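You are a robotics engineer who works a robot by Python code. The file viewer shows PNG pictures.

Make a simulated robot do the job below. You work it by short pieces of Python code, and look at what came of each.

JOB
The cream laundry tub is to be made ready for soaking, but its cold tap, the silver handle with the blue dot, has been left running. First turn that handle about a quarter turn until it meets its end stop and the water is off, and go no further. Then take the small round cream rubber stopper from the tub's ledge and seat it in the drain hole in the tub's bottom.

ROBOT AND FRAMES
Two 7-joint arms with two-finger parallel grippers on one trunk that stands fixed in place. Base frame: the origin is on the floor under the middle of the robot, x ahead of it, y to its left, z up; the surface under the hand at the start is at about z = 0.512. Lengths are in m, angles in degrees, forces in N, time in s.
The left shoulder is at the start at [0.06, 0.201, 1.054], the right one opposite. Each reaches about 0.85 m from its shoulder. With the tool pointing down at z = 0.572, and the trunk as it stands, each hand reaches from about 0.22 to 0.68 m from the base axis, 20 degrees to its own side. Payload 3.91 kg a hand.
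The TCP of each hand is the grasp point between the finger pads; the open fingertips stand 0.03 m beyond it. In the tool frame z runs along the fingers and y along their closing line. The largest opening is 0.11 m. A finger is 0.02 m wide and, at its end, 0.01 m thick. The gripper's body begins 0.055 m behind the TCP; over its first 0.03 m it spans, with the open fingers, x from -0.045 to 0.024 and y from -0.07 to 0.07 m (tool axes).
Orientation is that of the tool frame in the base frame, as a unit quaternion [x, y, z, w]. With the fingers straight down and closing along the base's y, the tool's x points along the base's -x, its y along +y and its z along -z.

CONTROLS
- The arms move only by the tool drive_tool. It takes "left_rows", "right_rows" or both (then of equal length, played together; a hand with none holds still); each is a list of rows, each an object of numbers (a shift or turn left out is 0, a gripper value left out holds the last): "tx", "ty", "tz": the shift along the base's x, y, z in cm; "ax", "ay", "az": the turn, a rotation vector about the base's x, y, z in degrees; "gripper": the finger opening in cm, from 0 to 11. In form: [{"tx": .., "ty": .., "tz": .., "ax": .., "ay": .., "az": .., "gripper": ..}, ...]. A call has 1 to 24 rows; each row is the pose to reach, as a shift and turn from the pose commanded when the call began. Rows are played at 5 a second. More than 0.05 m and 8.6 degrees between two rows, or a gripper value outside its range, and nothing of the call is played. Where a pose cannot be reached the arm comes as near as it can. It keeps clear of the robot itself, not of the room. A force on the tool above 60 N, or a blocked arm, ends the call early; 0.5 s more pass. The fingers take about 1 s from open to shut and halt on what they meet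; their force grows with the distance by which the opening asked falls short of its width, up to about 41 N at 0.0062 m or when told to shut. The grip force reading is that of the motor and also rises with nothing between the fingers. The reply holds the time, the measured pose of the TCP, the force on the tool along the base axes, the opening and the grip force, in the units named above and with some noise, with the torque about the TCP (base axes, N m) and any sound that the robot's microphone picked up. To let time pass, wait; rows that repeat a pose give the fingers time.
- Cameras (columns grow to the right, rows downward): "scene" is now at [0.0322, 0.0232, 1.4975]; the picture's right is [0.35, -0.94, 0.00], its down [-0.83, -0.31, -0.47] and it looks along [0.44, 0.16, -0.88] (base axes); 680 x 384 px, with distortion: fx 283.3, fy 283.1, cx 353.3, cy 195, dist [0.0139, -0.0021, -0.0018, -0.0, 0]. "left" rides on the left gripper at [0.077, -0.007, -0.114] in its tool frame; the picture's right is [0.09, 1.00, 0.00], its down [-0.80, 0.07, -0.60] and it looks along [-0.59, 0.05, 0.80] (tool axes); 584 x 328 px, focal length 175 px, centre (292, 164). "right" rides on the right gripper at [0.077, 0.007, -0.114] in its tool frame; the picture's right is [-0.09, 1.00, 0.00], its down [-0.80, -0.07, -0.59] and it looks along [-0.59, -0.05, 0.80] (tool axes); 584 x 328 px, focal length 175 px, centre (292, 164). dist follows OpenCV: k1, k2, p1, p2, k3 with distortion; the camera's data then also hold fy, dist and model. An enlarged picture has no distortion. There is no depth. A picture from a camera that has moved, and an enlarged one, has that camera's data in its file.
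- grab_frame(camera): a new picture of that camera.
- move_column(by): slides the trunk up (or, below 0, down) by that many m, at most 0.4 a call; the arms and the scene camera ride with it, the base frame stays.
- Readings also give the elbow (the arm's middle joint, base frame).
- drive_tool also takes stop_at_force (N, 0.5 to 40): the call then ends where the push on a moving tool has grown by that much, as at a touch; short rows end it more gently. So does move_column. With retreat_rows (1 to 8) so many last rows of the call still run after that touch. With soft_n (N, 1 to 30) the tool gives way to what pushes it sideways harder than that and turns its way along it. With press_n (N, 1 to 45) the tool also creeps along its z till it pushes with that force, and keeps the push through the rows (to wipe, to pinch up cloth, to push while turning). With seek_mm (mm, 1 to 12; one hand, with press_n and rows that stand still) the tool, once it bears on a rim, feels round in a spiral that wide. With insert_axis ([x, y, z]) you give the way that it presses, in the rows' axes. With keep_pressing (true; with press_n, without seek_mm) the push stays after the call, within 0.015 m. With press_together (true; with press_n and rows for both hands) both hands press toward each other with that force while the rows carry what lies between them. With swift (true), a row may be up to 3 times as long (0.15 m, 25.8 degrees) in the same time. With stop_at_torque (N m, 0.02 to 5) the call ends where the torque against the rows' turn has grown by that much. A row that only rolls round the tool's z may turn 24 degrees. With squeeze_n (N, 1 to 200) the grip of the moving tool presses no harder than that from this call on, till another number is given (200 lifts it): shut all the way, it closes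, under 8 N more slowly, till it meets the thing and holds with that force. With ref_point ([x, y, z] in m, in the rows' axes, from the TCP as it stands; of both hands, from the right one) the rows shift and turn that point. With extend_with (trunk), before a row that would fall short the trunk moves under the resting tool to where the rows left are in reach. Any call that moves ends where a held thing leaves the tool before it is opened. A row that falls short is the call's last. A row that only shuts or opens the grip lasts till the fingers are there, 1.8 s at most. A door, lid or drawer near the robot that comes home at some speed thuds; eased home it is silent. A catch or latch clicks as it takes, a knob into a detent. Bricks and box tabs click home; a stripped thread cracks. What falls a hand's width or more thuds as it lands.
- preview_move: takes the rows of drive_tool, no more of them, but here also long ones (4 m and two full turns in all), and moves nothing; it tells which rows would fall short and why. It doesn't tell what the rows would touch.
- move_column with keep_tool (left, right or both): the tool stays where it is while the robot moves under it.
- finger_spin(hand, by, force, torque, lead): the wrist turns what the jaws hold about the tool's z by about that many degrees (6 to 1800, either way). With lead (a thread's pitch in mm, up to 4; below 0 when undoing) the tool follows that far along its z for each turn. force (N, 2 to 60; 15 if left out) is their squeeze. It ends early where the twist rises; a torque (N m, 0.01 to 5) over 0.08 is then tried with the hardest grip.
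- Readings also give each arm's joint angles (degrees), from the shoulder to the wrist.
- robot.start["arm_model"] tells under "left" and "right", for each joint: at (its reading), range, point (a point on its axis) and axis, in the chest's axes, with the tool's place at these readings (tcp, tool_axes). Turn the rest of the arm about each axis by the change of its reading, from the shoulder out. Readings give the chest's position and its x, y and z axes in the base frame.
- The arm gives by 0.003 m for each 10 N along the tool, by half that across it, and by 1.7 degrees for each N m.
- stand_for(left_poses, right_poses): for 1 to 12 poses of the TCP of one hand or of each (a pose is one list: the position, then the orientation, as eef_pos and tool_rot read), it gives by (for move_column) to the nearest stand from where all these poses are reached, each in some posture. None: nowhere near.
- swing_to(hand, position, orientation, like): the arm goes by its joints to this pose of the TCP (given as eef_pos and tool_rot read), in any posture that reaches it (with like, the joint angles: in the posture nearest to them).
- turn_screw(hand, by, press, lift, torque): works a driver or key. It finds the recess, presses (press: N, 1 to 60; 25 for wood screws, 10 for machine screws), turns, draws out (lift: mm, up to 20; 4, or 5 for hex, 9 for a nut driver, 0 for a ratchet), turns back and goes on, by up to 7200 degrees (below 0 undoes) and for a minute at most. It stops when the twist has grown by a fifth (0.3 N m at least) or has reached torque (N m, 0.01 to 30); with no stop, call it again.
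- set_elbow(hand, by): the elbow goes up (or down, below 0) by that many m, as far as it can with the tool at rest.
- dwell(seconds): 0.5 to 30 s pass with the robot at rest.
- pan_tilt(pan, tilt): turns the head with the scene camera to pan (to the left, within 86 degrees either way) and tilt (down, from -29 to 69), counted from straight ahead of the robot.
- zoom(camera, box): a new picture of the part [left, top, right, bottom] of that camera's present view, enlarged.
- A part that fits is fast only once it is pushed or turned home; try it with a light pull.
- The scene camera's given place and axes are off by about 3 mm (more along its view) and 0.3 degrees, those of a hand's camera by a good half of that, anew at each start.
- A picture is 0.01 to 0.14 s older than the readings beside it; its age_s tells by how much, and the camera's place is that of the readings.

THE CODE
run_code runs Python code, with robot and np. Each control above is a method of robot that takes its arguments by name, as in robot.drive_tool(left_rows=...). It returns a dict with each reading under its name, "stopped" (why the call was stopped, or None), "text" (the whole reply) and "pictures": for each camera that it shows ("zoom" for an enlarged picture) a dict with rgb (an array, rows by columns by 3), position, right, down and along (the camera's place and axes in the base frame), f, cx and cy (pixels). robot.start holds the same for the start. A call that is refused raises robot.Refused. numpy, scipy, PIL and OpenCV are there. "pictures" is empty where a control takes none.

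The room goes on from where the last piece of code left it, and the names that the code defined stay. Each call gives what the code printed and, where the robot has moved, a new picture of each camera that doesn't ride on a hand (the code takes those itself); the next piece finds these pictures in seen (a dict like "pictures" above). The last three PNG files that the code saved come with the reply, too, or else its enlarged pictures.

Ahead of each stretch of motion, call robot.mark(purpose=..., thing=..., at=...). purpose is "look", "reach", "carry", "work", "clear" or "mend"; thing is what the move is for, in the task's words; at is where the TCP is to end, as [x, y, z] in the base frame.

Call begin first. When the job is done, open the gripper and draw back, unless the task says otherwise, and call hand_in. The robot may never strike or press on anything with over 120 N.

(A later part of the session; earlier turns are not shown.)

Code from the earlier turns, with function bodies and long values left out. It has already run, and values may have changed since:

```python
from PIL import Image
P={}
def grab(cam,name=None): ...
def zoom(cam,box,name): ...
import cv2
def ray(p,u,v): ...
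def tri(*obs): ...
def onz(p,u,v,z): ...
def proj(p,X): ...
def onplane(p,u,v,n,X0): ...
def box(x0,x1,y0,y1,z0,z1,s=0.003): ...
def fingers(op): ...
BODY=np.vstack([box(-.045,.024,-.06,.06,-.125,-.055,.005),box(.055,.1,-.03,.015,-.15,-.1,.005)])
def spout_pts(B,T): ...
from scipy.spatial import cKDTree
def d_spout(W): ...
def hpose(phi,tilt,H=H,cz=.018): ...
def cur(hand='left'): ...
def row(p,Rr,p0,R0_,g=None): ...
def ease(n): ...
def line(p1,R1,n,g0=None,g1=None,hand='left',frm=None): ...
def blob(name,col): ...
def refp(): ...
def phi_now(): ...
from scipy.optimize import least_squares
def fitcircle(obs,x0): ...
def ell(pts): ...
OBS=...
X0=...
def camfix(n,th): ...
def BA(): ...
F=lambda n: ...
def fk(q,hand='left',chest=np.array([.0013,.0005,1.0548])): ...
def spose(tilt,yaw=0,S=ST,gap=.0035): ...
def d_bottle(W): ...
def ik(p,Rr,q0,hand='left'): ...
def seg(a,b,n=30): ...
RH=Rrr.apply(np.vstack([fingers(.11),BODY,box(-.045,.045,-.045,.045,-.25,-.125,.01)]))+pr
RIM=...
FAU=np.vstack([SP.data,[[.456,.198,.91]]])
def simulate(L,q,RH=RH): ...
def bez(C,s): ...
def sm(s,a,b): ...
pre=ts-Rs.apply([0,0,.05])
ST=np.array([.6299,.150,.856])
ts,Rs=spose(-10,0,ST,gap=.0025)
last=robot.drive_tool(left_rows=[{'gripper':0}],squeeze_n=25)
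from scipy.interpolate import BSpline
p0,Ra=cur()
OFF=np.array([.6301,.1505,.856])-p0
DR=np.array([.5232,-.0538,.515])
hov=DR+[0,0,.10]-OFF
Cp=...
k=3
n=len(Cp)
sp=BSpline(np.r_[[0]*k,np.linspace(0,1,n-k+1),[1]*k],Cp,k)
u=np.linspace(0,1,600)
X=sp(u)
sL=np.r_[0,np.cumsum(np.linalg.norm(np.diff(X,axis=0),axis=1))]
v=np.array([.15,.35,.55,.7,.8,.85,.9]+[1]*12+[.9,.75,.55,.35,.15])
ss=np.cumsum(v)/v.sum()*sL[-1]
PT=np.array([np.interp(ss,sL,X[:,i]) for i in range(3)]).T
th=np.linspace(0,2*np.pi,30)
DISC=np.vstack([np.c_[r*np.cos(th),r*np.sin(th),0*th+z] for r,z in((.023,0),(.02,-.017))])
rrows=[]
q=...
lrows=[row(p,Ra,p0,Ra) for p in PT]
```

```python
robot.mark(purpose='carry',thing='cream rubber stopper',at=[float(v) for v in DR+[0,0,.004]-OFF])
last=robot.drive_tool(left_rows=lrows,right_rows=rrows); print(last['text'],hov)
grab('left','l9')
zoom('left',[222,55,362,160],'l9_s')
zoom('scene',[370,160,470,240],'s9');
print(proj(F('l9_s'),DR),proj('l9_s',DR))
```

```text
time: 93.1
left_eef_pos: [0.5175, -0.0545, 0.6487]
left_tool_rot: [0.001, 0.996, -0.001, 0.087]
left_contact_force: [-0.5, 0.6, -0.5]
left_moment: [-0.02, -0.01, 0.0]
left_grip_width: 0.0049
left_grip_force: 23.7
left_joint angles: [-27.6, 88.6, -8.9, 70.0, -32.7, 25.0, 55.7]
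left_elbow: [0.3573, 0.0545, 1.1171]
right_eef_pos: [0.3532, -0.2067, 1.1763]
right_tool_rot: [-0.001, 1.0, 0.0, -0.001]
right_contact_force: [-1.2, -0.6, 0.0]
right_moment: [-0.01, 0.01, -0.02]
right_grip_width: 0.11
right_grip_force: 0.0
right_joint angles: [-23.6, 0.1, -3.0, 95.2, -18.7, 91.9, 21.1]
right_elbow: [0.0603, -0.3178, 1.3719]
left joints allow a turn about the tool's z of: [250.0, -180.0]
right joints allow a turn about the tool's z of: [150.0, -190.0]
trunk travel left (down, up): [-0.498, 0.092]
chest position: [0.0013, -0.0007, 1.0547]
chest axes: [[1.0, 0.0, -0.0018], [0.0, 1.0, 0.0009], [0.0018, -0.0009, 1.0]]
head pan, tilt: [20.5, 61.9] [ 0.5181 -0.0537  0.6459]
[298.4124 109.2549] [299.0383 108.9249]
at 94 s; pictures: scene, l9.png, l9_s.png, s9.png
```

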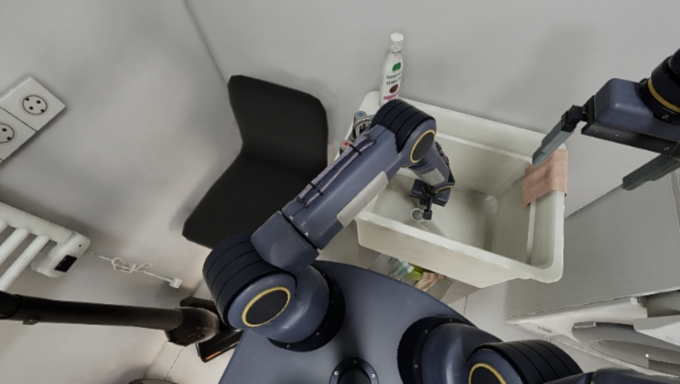

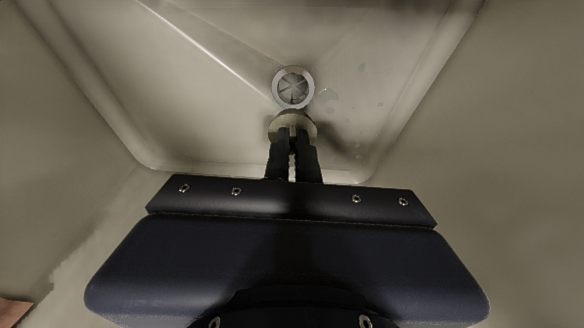

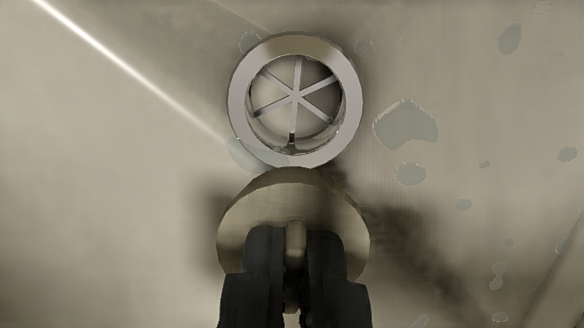

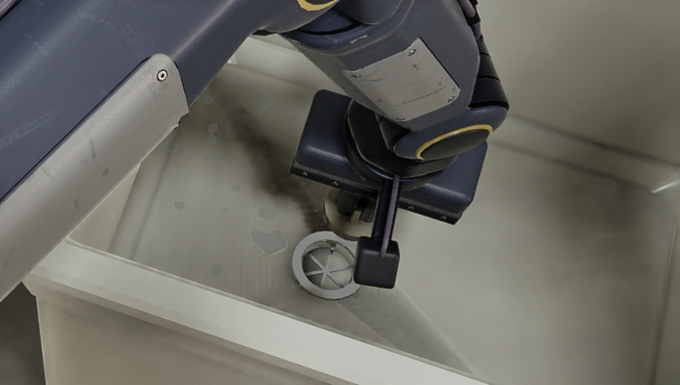

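```python
zoom('left',[242,105,342,175],'l10_s')
zoom('left',[248,60,338,115],'l10_d')
print(P['l9']['position'],P['l9_s']['position'],P['l10_s']['position'],P['l10_d']['position'])
```

```text
[ 0.423  -0.061   0.7472] [ 0.423  -0.061   0.7473] [ 0.423  -0.061   0.7472] [ 0.423  -0.061   0.7472]
at 98 s; pictures: l10_s.png, l10_d.png
```

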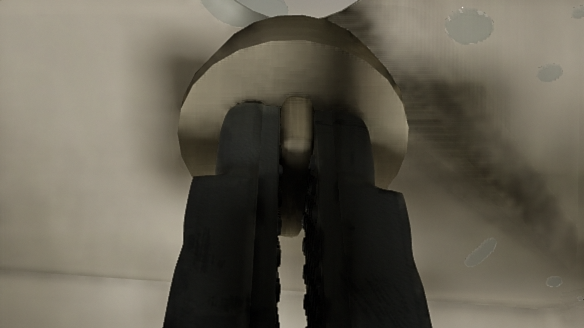

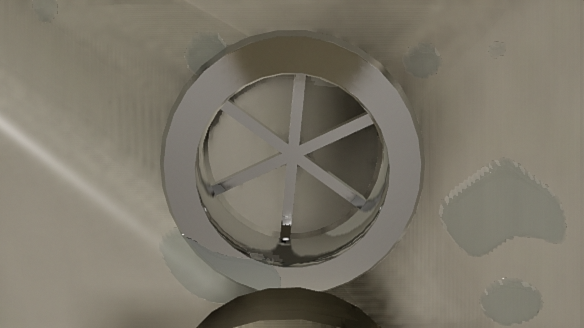

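```python
def circ(n,pts,z):
    q=np.array([onz(n,*uv,z) for uv in pts]); c=q.mean(0)
    return least_squares(lambda x:np.hypot(q[:,0]-x[0],q[:,1]-x[1])-x[2],[c[0],c[1],.023]).x
inner=[(195,168),(203,130),(226,98),(262,77),(298,73),(335,84),(372,117),(389,165),(383,207),(362,238),(325,261),(285,267),(245,254),(207,210)]
outer=[(161,165),(175,108),(215,58),(292,30),(370,56),(411,110),(424,165),(410,228),(360,281),(225,277),(180,232)]
for z in(.512,.516,.52): print(z,circ('l10_d',inner,z),circ('l10_d',outer,z))
c=circ('l10_d',inner,.516)
OBS['drain'].append(('l10_d',*proj('l10_d',[c[0],c[1],.516])))
OBS['star']=[('l10_d',293,154),('l4_drain',299.5,175),('s_drain',313,205),('r_drain',279.5,160),('l_drain',294,163.5)]; X0['star']=[.521,-.054,.503]
TH=BA()
for z in(.512,.516,.52): print(z,circ(F('l10_d'),inner,z))
top=[(178,135),(184,100),(205,73),(240,50),(293,40),(345,52),(385,80),(404,110),(409,140),(403,168),(186,168)]
p0,Ra=cur()
print('stopper',circ(F('l10_s'),top,p0[2]+OFF[2]),p0+OFF)
bot=[(232,36),(260,20),(297,14),(335,23),(365,44)]
for h in (.012,.015,.018,.021):
    q=np.array([onz(F('l10_s'),*uv,p0[2]+OFF[2]-h) for uv in bot]); print(h,np.hypot(*(q-(p0+OFF)).T[:2]))
```

```text
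0.512 [ 0.5242 -0.0553  0.0218] [ 0.5243 -0.0552  0.0297]
0.516 [ 0.5225 -0.0554  0.0214] [ 0.5226 -0.0553  0.0292]
0.52 [ 0.5207 -0.0555  0.0211] [ 0.5208 -0.0554  0.0287]
blue [0.5642 0.198  0.912 ] [0.0003 0.0003 0.0014]
red [0.4554 0.1971 0.9131] [0.0004 0.0005 0.0011]
drain [ 0.5233 -0.0551  0.5135] [0.0007 0.0006 0.0017]
tabfar [0.6416 0.1497 0.8705] [0.001  0.0004 0.0019]
disc [0.6299 0.1499 0.8558] [0.0009 0.0004 0.002 ]
tabnear [0.6183 0.1498 0.872 ] [0.0009 0.0004 0.002 ]
star [ 0.5239 -0.055   0.5003] [0.0007 0.0006 0.0017]
cost 19.756033554943162 [ 0.0005  0.0009  0.0001 -0.0021  0.0003  0.0006 -0.0014  0.0008 -0.0033
 -0.0013  0.0078 -0.003   0.0003  0.0006 -0.0041  0.0006 -0.0013 -0.0001]
0.512 [ 0.524  -0.0551  0.0221]
0.516 [ 0.5222 -0.0552  0.0217]
0.52 [ 0.5205 -0.0554  0.0214]
stopper [ 0.5216 -0.055   0.0231] [ 0.5226 -0.0546  0.6178]
0.012 [0.0218 0.0225 0.0227 0.0222 0.0214]
0.015 [0.0206 0.0209 0.0211 0.0207 0.0202]
0.018 [0.0194 0.0194 0.0194 0.0192 0.0192]
0.021 [0.0184 0.018  0.0178 0.0178 0.0182]
at 98 s; pictures: none, as the robot has not moved
```

```python
OFF=np.array([.5218,-.0549,.6178])-p0
DR=np.array([.5235,-.0551,.5135])
tgt=DR+[0,0,.028]-OFF
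frm=p0*0.5+hov*0.5
last=robot.drive_tool(left_rows=line(tgt,Ra,7,frm=(frm,Ra))); print(last['text'],tgt,cur()[0]+OFF)
zoom('left',[242,90,342,160],'l11_s')
zoom('scene',[390,190,450,235],'s11');
```

```text
time: 103.0
left_eef_pos: [0.5181, -0.0546, 0.5728]
left_tool_rot: [0.001, 0.996, -0.001, 0.087]
left_contact_force: [0.1, -0.1, -1.2]
left_moment: [-0.03, 0.0, -0.05]
left_grip_width: 0.0049
left_grip_force: 23.3
left_joint angles: [-24.6, 100.4, -9.9, 58.9, -32.5, 23.5, 54.8]
left_elbow: [0.3624, 0.0506, 1.047]
right_eef_pos: [0.3532, -0.2072, 1.1765]
right_tool_rot: [-0.001, 1.0, 0.001, -0.001]
right_contact_force: [0.6, 0.2, -0.8]
right_moment: [-0.02, 0.03, -0.04]
right_grip_width: 0.11
right_grip_force: 0.0
right_joint angles: [-23.5, 0.0, -3.0, 95.2, -18.7, 92.0, 21.1]
right_elbow: [0.0603, -0.3178, 1.3719]
left joints allow a turn about the tool's z of: [240.0, -170.0]
trunk travel left (down, up): [-0.498, 0.092]
chest position: [0.0014, -0.0008, 1.0547]
chest axes: [[1.0, 0.0, -0.0019], [0.0, 1.0, 0.0009], [0.0019, -0.0009, 1.0]]
head pan, tilt: [20.5, 61.9] [ 0.5192 -0.0547  0.5724] [ 0.5224 -0.055   0.5419]
at 103 s; pictures: scene, l11_s.png, s11.png
```

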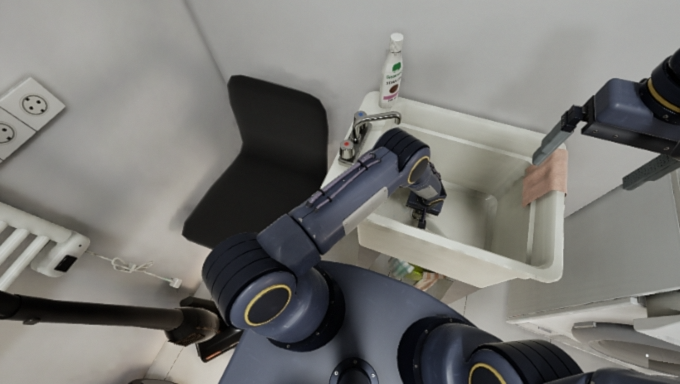

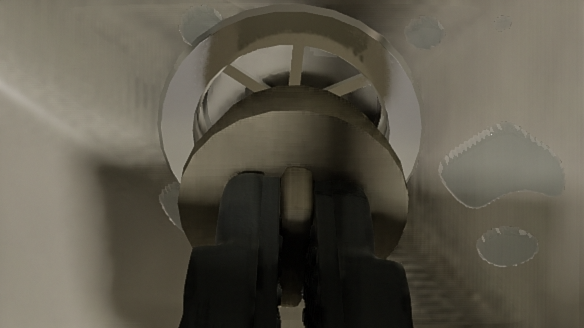

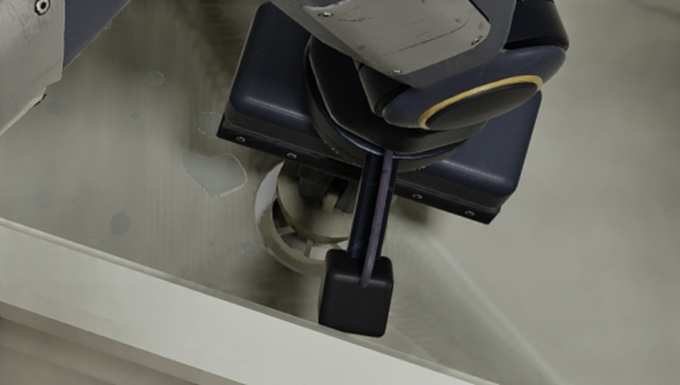

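```python
arc=[(193,135),(197,107),(212,79),(238,56),(268,46),(298,44),(335,51),(364,73),(383,100),(390,135)]
arco=[(159,125),(168,78),(196,40),(240,13),(295,4),(350,16),(395,52),(416,90),(422,135),(415,170),(168,165)]
for z in(.511,.5135,.516): print(z,circ(F('l11_s'),arc,z),circ(F('l11_s'),arco,z),circ(F('l10_d'),outer,z))
print(cur()[0]+OFF)
J=fk(last['left_joint angles'])[0]; A=cKDTree(np.vstack([seg(J[1],J[3]),seg(J[3],J[5]),seg(J[5],J[6])])); print(A.query(RIM)[0].min())
```

```text
0.511 [ 0.5256 -0.0562  0.0226] [ 0.5252 -0.0563  0.0304] [ 0.5245 -0.0549  0.0302]
0.5135 [ 0.524  -0.0563  0.0223] [ 0.5236 -0.0564  0.0299] [ 0.5234 -0.055   0.0299]
0.516 [ 0.5224 -0.0564  0.0219] [ 0.5221 -0.0565  0.0295] [ 0.5223 -0.0551  0.0296]
[ 0.5224 -0.055   0.5419]
0.1089886500313158
at 103 s; pictures: none, as the robot has not moved
```

```python
rows=[{'tx':.1*min(1,(i+1)/2),'ty':-.1*min(1,(i+1)/2),'tz':-d} for i,d in enumerate([.4,.8,1.2,1.5,1.8,2.0,2.2,2.4,2.6,2.8,3.0,3.2])]
last=robot.drive_tool(left_rows=rows,stop_at_force=8); print(last['text'],cur()[0]+OFF)
zoom('left',[242,90,342,160],'l12_s')
zoom('scene',[390,195,450,235],'s12');
```

```text
time: 109.0
left_eef_pos: [0.5212, -0.0552, 0.5548]
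left_tool_rot: [0.001, 0.996, -0.001, 0.086]
left_contact_force: [-1.0, -0.3, 0.4]
left_moment: [0.04, 0.02, 0.03]
left_grip_width: 0.0049
left_grip_force: 23.3
left_joint angles: [-23.6, 103.4, -9.7, 55.1, -32.3, 24.1, 54.0]
left_elbow: [0.3626, 0.0492, 1.027]
right_eef_pos: [0.354, -0.2072, 1.1761]
right_tool_rot: [0.0, 1.0, 0.001, -0.001]
right_contact_force: [0.1, -0.9, -0.5]
right_moment: [-0.01, -0.01, -0.03]
right_grip_width: 0.11
right_grip_force: 0.0
right_joint angles: [-23.5, 0.1, -3.0, 95.2, -18.7, 92.0, 21.0]
right_elbow: [0.0603, -0.3178, 1.3719]
left joints allow a turn about the tool's z of: [240.0, -170.0]
trunk travel left (down, up): [-0.499, 0.091]
chest position: [0.0013, -0.0008, 1.0546]
chest axes: [[1.0, -0.0001, -0.0018], [0.0001, 1.0, 0.0009], [0.0018, -0.0009, 1.0]]
head pan, tilt: [20.5, 61.9]
stopped in row 7 (left hand): the force on the tool changed by as much as was asked; the commanded pose now lies on the row's line, as far along as the tool got [ 0.5255 -0.0556  0.5239]
at 109 s; pictures: scene, l12_s.png, s12.png
```

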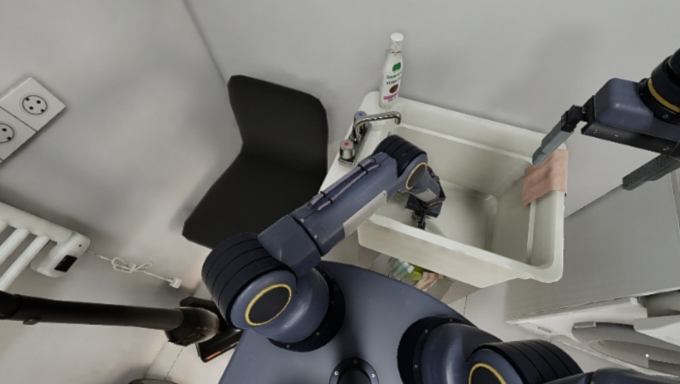

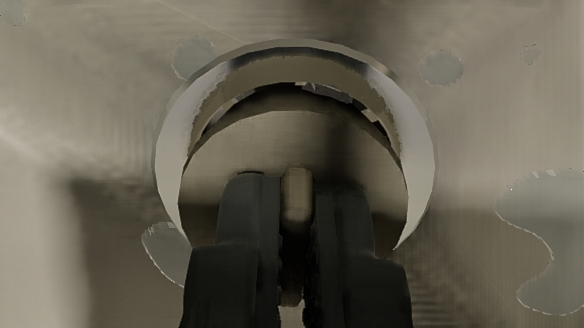

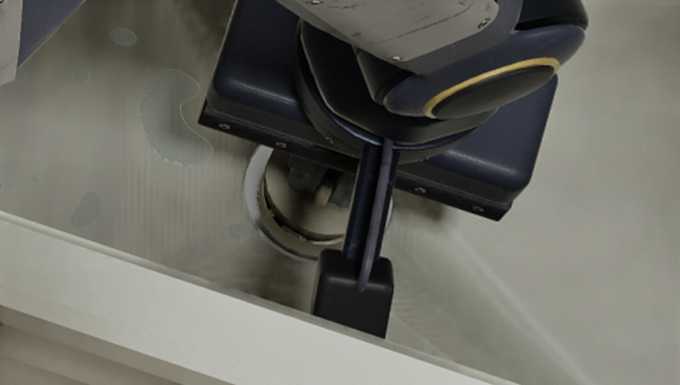

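```python
arco2=[(151,165),(160,118),(188,78),(235,48),(292,38),(350,48),(400,82),(428,125),(438,170),(428,215),(160,205)]
for z in(.511,.5135,.516): print(z,circ(F('l12_s'),arco2,z))
print(circ(F('l12_s'),[(u,v+70) for u,v in top],cur()[0][2]+OFF[2]),P['l12_s']['cy']-P['l10_s']['cy'])
im=cv2.resize(P['l12_s']['rgb'],None,fx=2,fy=2); im=np.clip(im.astype(float)*1.5,0,255).astype(np.uint8)
for r,c in((.0223,(255,0,0)),(.03,(0,255,0))):
    for a in np.linspace(0,2*np.pi,60):
        uv=proj(F('l12_s'),[.5238+r*np.cos(a),-.056+r*np.sin(a),.5135])*2; cv2.circle(im,(int(uv[0]),int(uv[1])),2,c,-1)
Image.fromarray(im).save('a.png')
```

```text
0.511 [ 0.5261 -0.0564  0.0308]
0.5135 [ 0.5244 -0.0565  0.0303]
0.516 [ 0.5227 -0.0566  0.0298]
[ 0.5262 -0.0564  0.0235] 70.19999999999999
at 109 s; pictures: a.png
```

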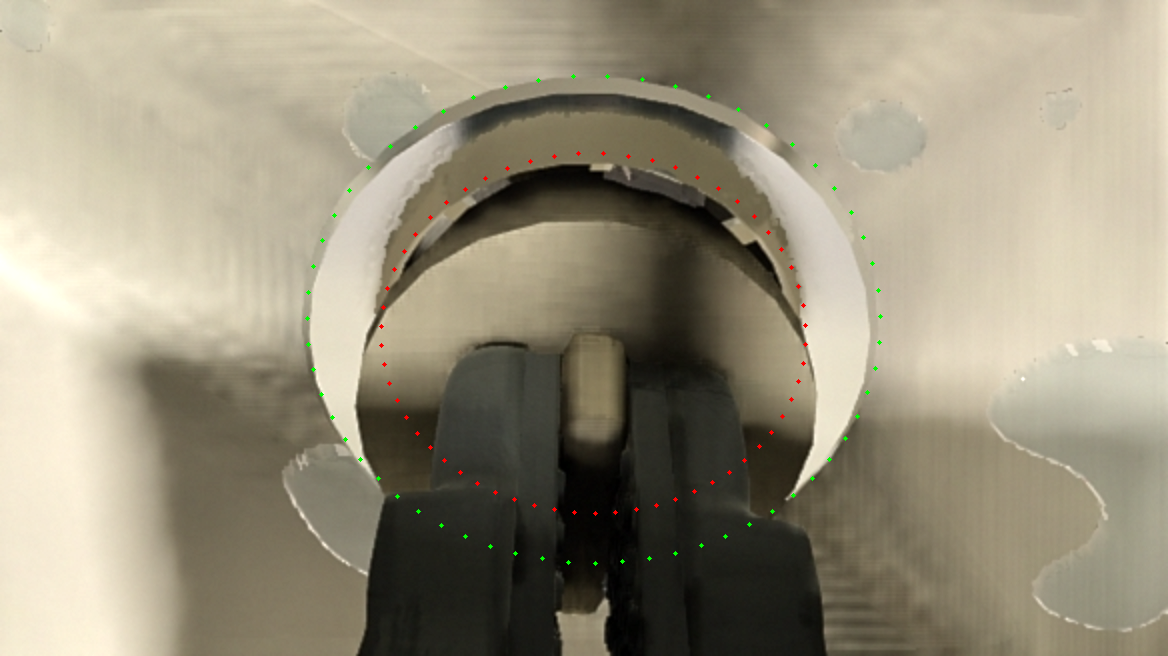

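```python
robot.mark(purpose='work',thing='cream rubber stopper',at=[.5195,-.0552,.548])
rows=[{'tx':-.08},{'tx':-.15}]+[{'tx':-.15}]*6
try:
    last=robot.drive_tool(left_rows=rows,press_n=14,insert_axis=[0,0,-1]); print(last['text'],cur()[0]+OFF)
except robot.Refused as e: print(e)
zoom('left',[242,90,342,160],'l13_s')
zoom('scene',[390,195,450,235],'s13');
```

```text
time: 111.2
left_eef_pos: [0.5193, -0.0555, 0.5526]
left_tool_rot: [0.0, 0.996, 0.001, 0.087]
left_contact_force: [-4.4, 4.3, 14.2]
left_mean force: [-4.64, 4.05, 13.62]
left_moment: [0.11, 0.1, 0.02]
left_grip_width: 0.0049
left_grip_force: 23.9
left_joint angles: [-23.7, 104.1, -9.9, 54.3, -32.2, 24.5, 54.0]
left_elbow: [0.3614, 0.0496, 1.0218]
right_eef_pos: [0.3536, -0.2068, 1.1763]
right_tool_rot: [-0.001, 1.0, 0.0, -0.001]
right_contact_force: [-0.5, -0.3, -1.1]
right_mean force: [0.08, -0.14, -0.17]
right_moment: [0.01, 0.03, 0.0]
right_grip_width: 0.11
right_grip_force: 0.0
right_joint angles: [-23.5, 0.2, -3.1, 95.1, -18.7, 91.9, 21.0]
right_elbow: [0.0595, -0.3168, 1.372]
left joints allow a turn about the tool's z of: [240.0, -170.0]
trunk travel left (down, up): [-0.499, 0.091]
chest position: [0.0002, -0.0004, 1.055]
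chest axes: [[1.0, 0.0, -0.0007], [0.0, 1.0, 0.0006], [0.0007, -0.0006, 1.0]]
head pan, tilt: [20.5, 61.9] [ 0.5236 -0.0559  0.5217]
at 112 s; pictures: scene, l13_s.png, s13.png
```

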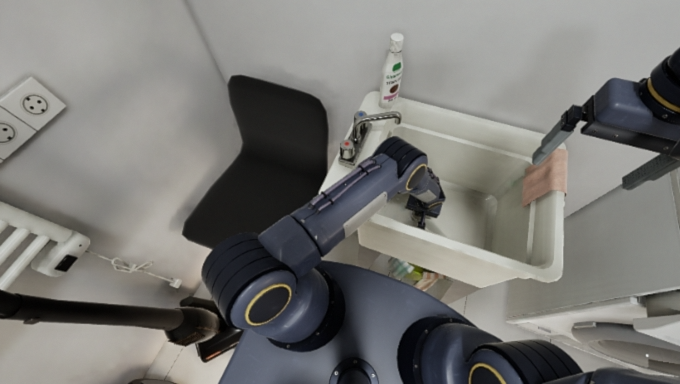

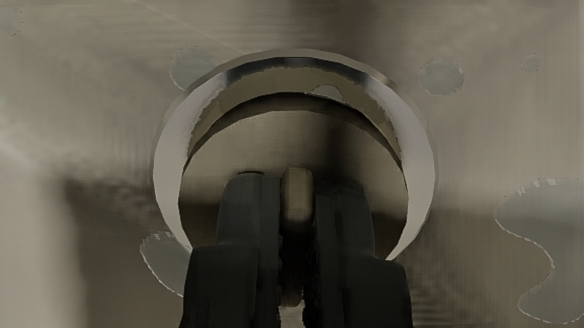

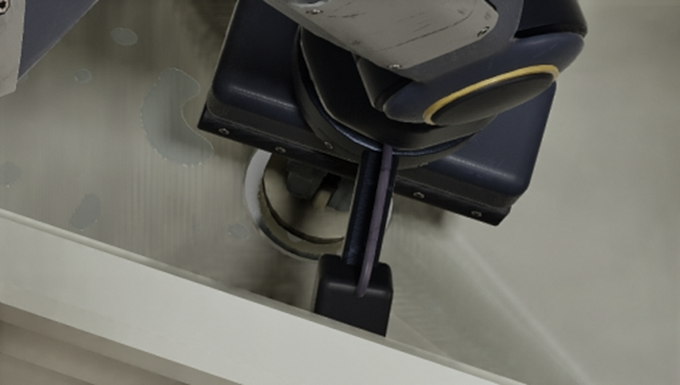

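```python
rows=[{'tx':-.06,'ty':.05},{'tx':-.12,'ty':.1}]+[{'tx':-.12,'ty':.1}]*5
last=robot.drive_tool(left_rows=rows,press_n=25,insert_axis=[0,0,-1]); print(last['text'],cur()[0]+OFF)
zoom('left',[242,90,342,160],'l14_s')
zoom('scene',[390,195,450,235],'s14');
```

```text
time: 117.2
left_eef_pos: [0.5191, -0.0554, 0.5522]
left_tool_rot: [0.0, 0.996, -0.001, 0.089]
left_contact_force: [-5.3, 3.0, 25.9]
left_mean force: [-5.01, 3.61, 24.59]
left_moment: [0.14, 0.05, 0.0]
left_grip_width: 0.0049
left_grip_force: 23.8
left_joint angles: [-23.8, 104.1, -10.2, 54.6, -32.2, 23.8, 54.4]
left_elbow: [0.3598, 0.0487, 1.0236]
right_eef_pos: [0.3526, -0.2058, 1.1769]
right_tool_rot: [-0.001, 1.0, 0.0, -0.001]
right_contact_force: [0.3, 0.1, 0.7]
right_mean force: [-0.18, 0.1, 0.33]
right_moment: [0.0, -0.02, 0.0]
right_grip_width: 0.11
right_grip_force: 0.0
right_joint angles: [-23.5, 0.2, -3.1, 95.1, -18.7, 91.9, 21.0]
right_elbow: [0.0595, -0.3168, 1.372]
left joints allow a turn about the tool's z of: [240.0, -170.0]
trunk travel left (down, up): [-0.499, 0.091]
chest position: [0.0006, -0.0019, 1.0549]
chest axes: [[1.0, 0.0, -0.0001], [0.0, 1.0, 0.0006], [0.0001, -0.0006, 1.0]]
head pan, tilt: [20.5, 61.9] [ 0.5234 -0.0558  0.5213]
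at 118 s; pictures: scene, l14_s.png, s14.png
```

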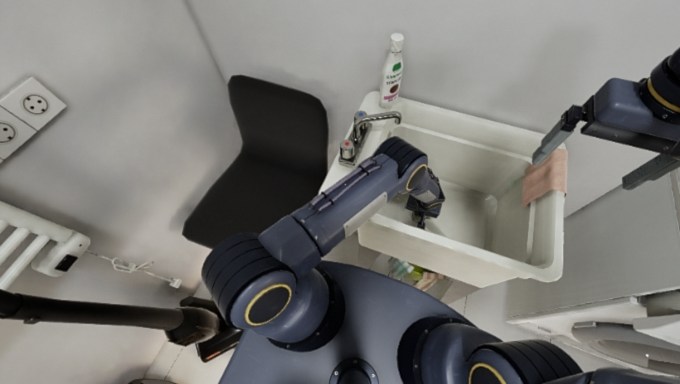

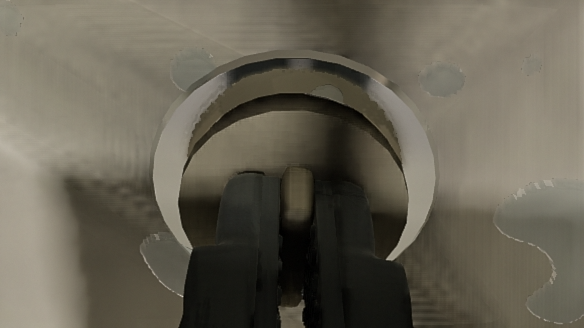

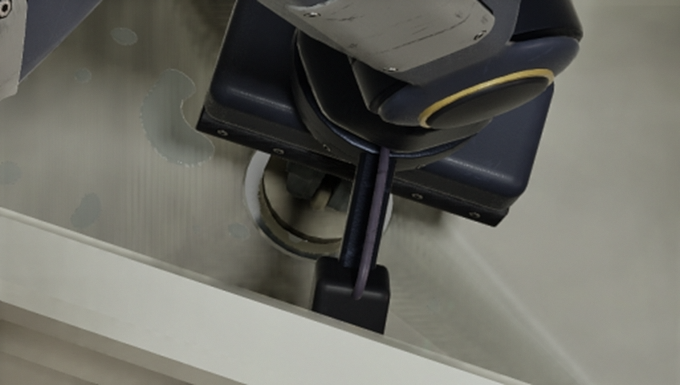

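```python
last=robot.dwell(seconds=0.5); print(last['left_eef_pos'],last['left_contact_force'],last.get('left_mean force'),last['left_moment'])
```

```text
[0.5191, -0.0554, 0.5522] [-5.6, 3.6, 24.8] [-5.01, 3.24, 24.62] [0.11, 0.06, 0.01]
at 122 s; pictures: scene
```

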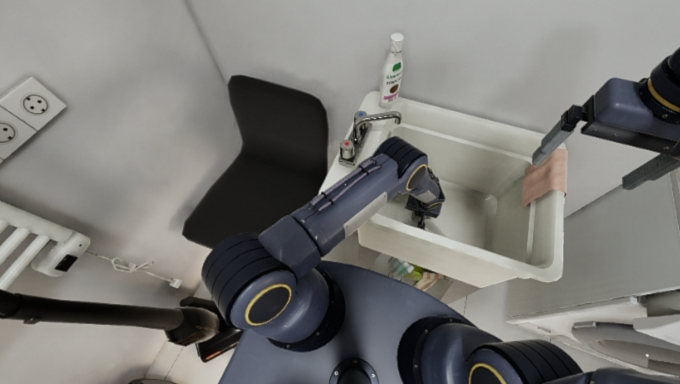

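```python
def show(): print(last['left_eef_pos'],last['left_contact_force'],last.get('left_mean force'),last['left_moment'],last['stopped'])
e={'tx':.07,'ty':-.06,'tz':.5}
last=robot.drive_tool(left_rows=[{k:v/2 for k,v in e.items()},e,e,e]); show()
f1=last['left_contact_force'][2]
```

```text
[0.5193, -0.0554, 0.5523] [-4.0, 2.0, 10.7] [-3.8, 2.35, 11.62] [0.1, 0.06, 0.0] None
at 127 s; pictures: scene
```

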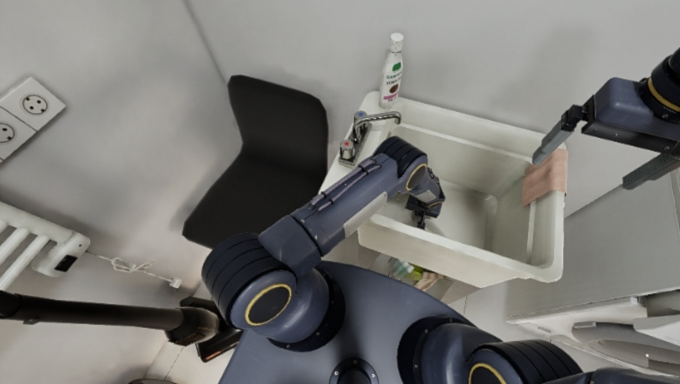

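```python
e={'tz':.53}
last=robot.drive_tool(left_rows=[{k:v/2 for k,v in e.items()},e,e,e,e]); show()
zoom('left',[242,90,342,160],'l15_s');
```

```text
[0.5192, -0.0553, 0.5528] [1.0, -0.1, -0.6] [1.07, 0.2, -0.64] [-0.01, 0.01, -0.01] None
at 132 s; pictures: scene, l15_s.png
```

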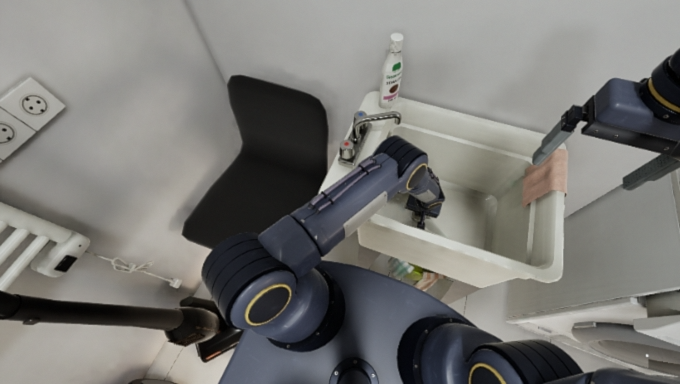

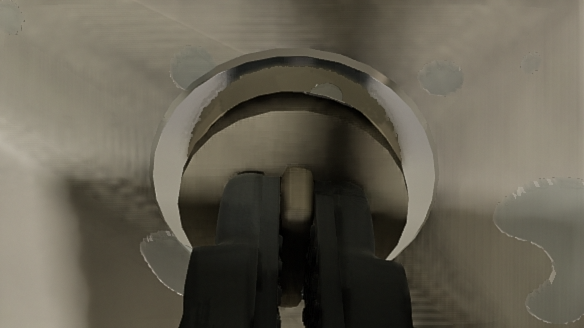

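```python
e={'tz':.1}
last=robot.drive_tool(left_rows=[e,e,e,e]); show()
zoom('left',[242,90,342,160],'l16_s');
```

```text
[0.5191, -0.0553, 0.553] [2.8, -1.3, -0.3] [2.83, -0.46, -0.34] [-0.02, -0.14, 0.01] None
at 136 s; pictures: scene, l16_s.png
```

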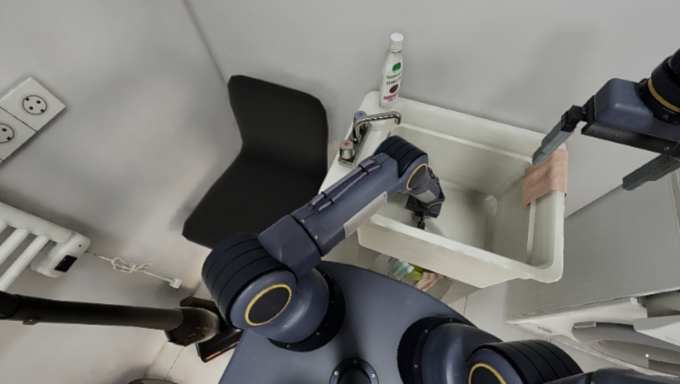

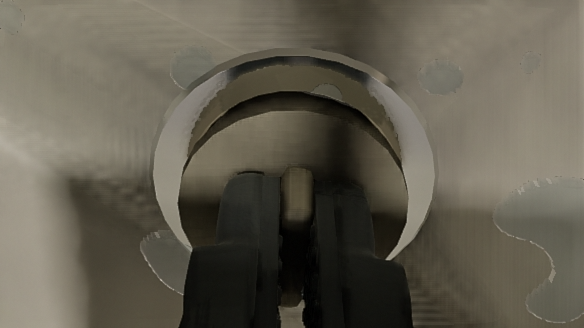

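```python
e={'tz':-.32}
last=robot.drive_tool(left_rows=[{'tz':-.18},e,e,e]); show()
```

```text
[0.5192, -0.0553, 0.5528] [1.1, 0.4, 6.8] [0.73, 0.82, 7.26] [0.03, -0.1, 0.01] None
at 141 s; pictures: scene
```

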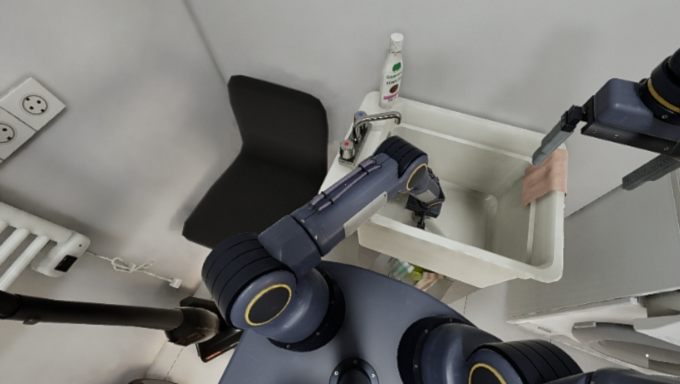

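```python
e={'tz':-.85,'tx':-.06,'ty':.08}
last=robot.drive_tool(left_rows=[{k:v*s for k,v in e.items()} for s in(.35,.7,1,1,1)]); show()
zoom('left',[242,90,342,160],'l17_s');
```

```text
[0.5192, -0.0554, 0.5523] [-4.4, 4.7, 27.5] [-4.52, 3.75, 27.8] [0.11, 0.04, 0.04] None
at 146 s; pictures: scene, l17_s.png
```

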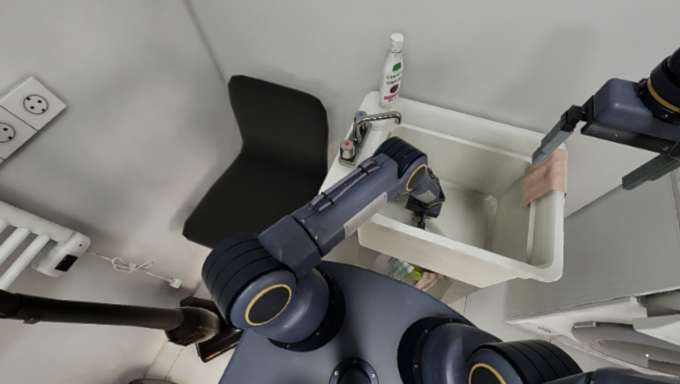

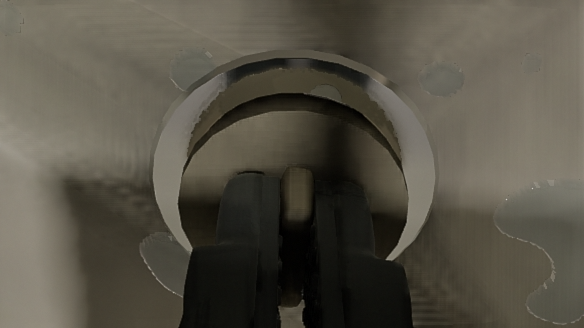

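```python
robot.mark(purpose='clear',thing='cream rubber stopper',at=[.45,0.0,1.05])
e={'tz':1.02,'tx':.08,'ty':-.07}
last=robot.drive_tool(left_rows=[{k:v*.5 for k,v in e.items()},e,dict(e,gripper=2.6)]); show(); print(last['left_grip_width'])
if last['left_grip_width']>.02:
    p0,Ra=cur()
    last=robot.drive_tool(left_rows=line(p0+[0,0,.10],Ra,6,2.6,6)); show()
grab('left','l18')
zoom('left',[248,60,338,115],'l18_d')
zoom('scene',[390,195,450,235],'s18');
```

```text
[0.5184, -0.0559, 0.5525] [-0.1, -0.4, 0.0] None [-0.01, 0.01, -0.02] None
0.0259
[0.5186, -0.0556, 0.6523] [-0.7, -0.3, -0.3] None [0.0, -0.03, 0.01] None
at 150 s; pictures: scene, l18.png, l18_d.png, s18.png
```

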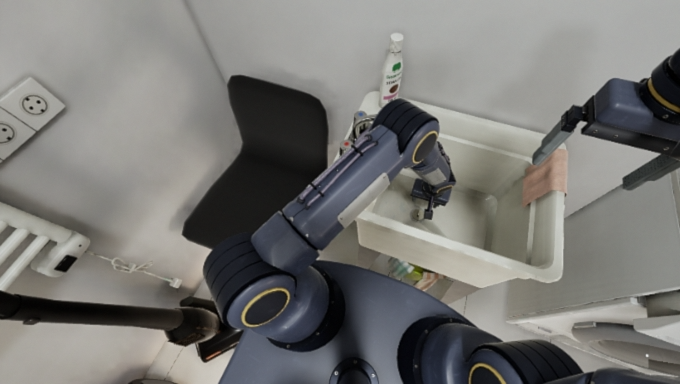

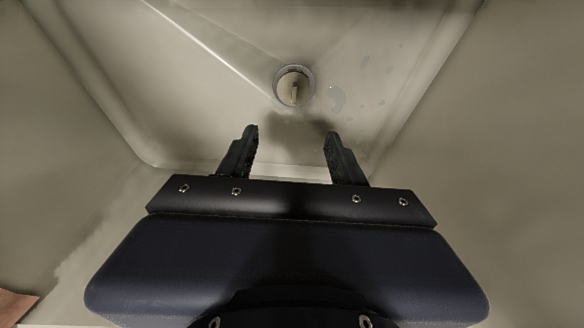

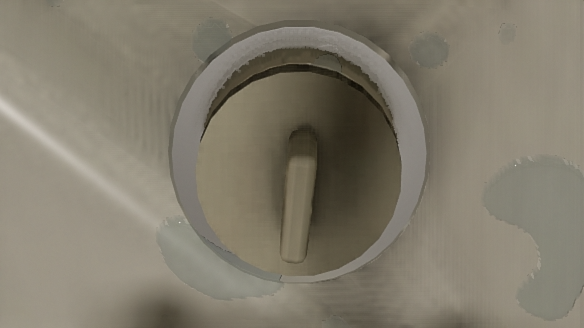

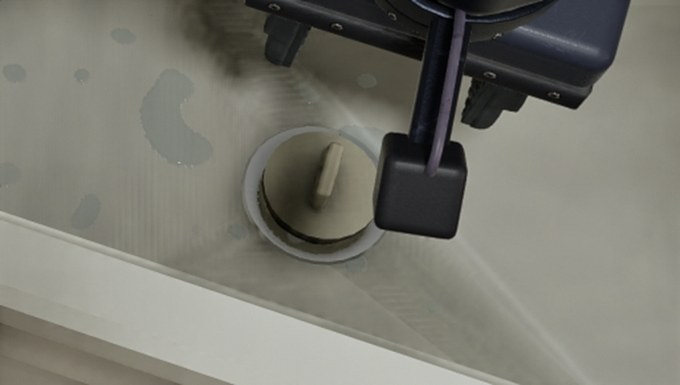

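```python
p0,Ra=cur(); end=np.array([.51,-.03,1.07])
robot.mark(purpose='clear',thing='cream rubber stopper',at=[float(v) for v in end])
last=robot.drive_tool(left_rows=line(end,Ra,14,6,11)); show(); print(last['left_grip_width'])
grab('left','l19')
uv=proj('l19',DR); zoom('left',[int(uv[0]-30),max(0,int(uv[1]-20)),int(uv[0]+30),int(uv[1]+20)],'l19_d')
zoom('scene',[310,70,470,240],'s19');
```

```text
[0.5101, -0.0274, 1.0697] [0.7, 0.5, -0.6] None [0.02, -0.01, 0.0] None
0.1077
at 154 s; pictures: scene, l19.png, l19_d.png, s19.png
```

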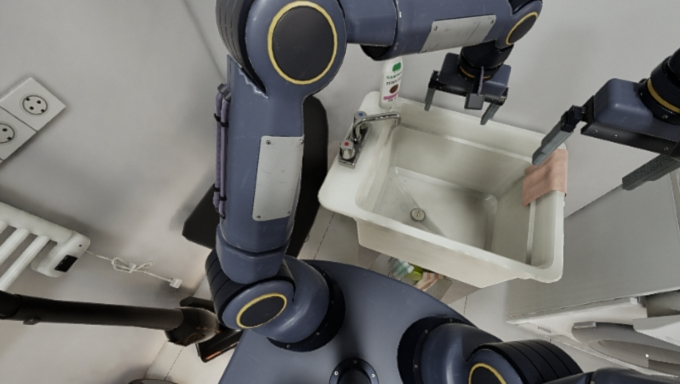

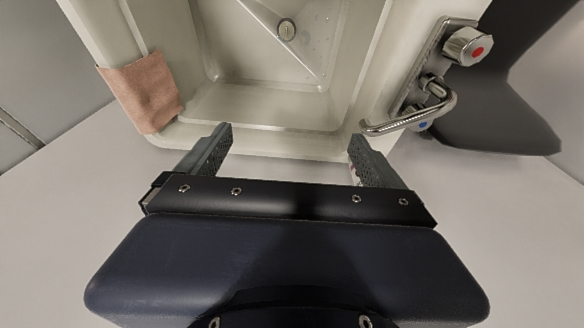

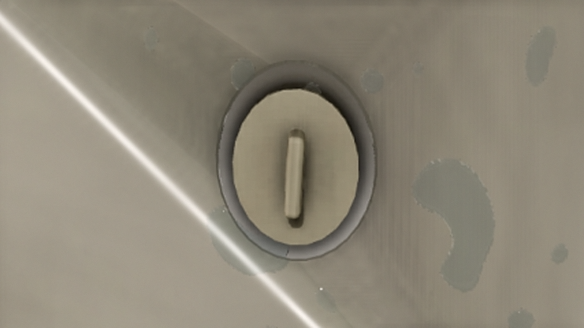

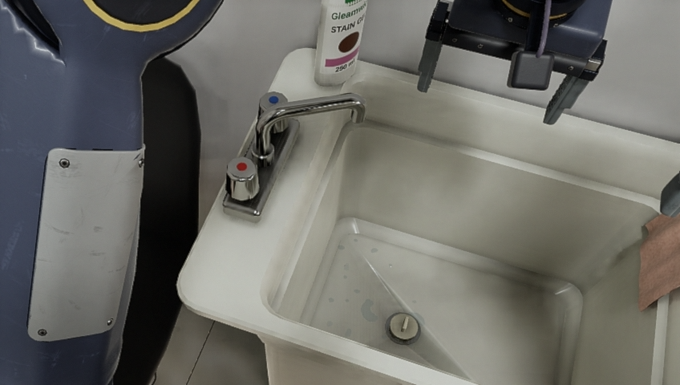

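Request:
hand_in()

```text
Handed in.
```

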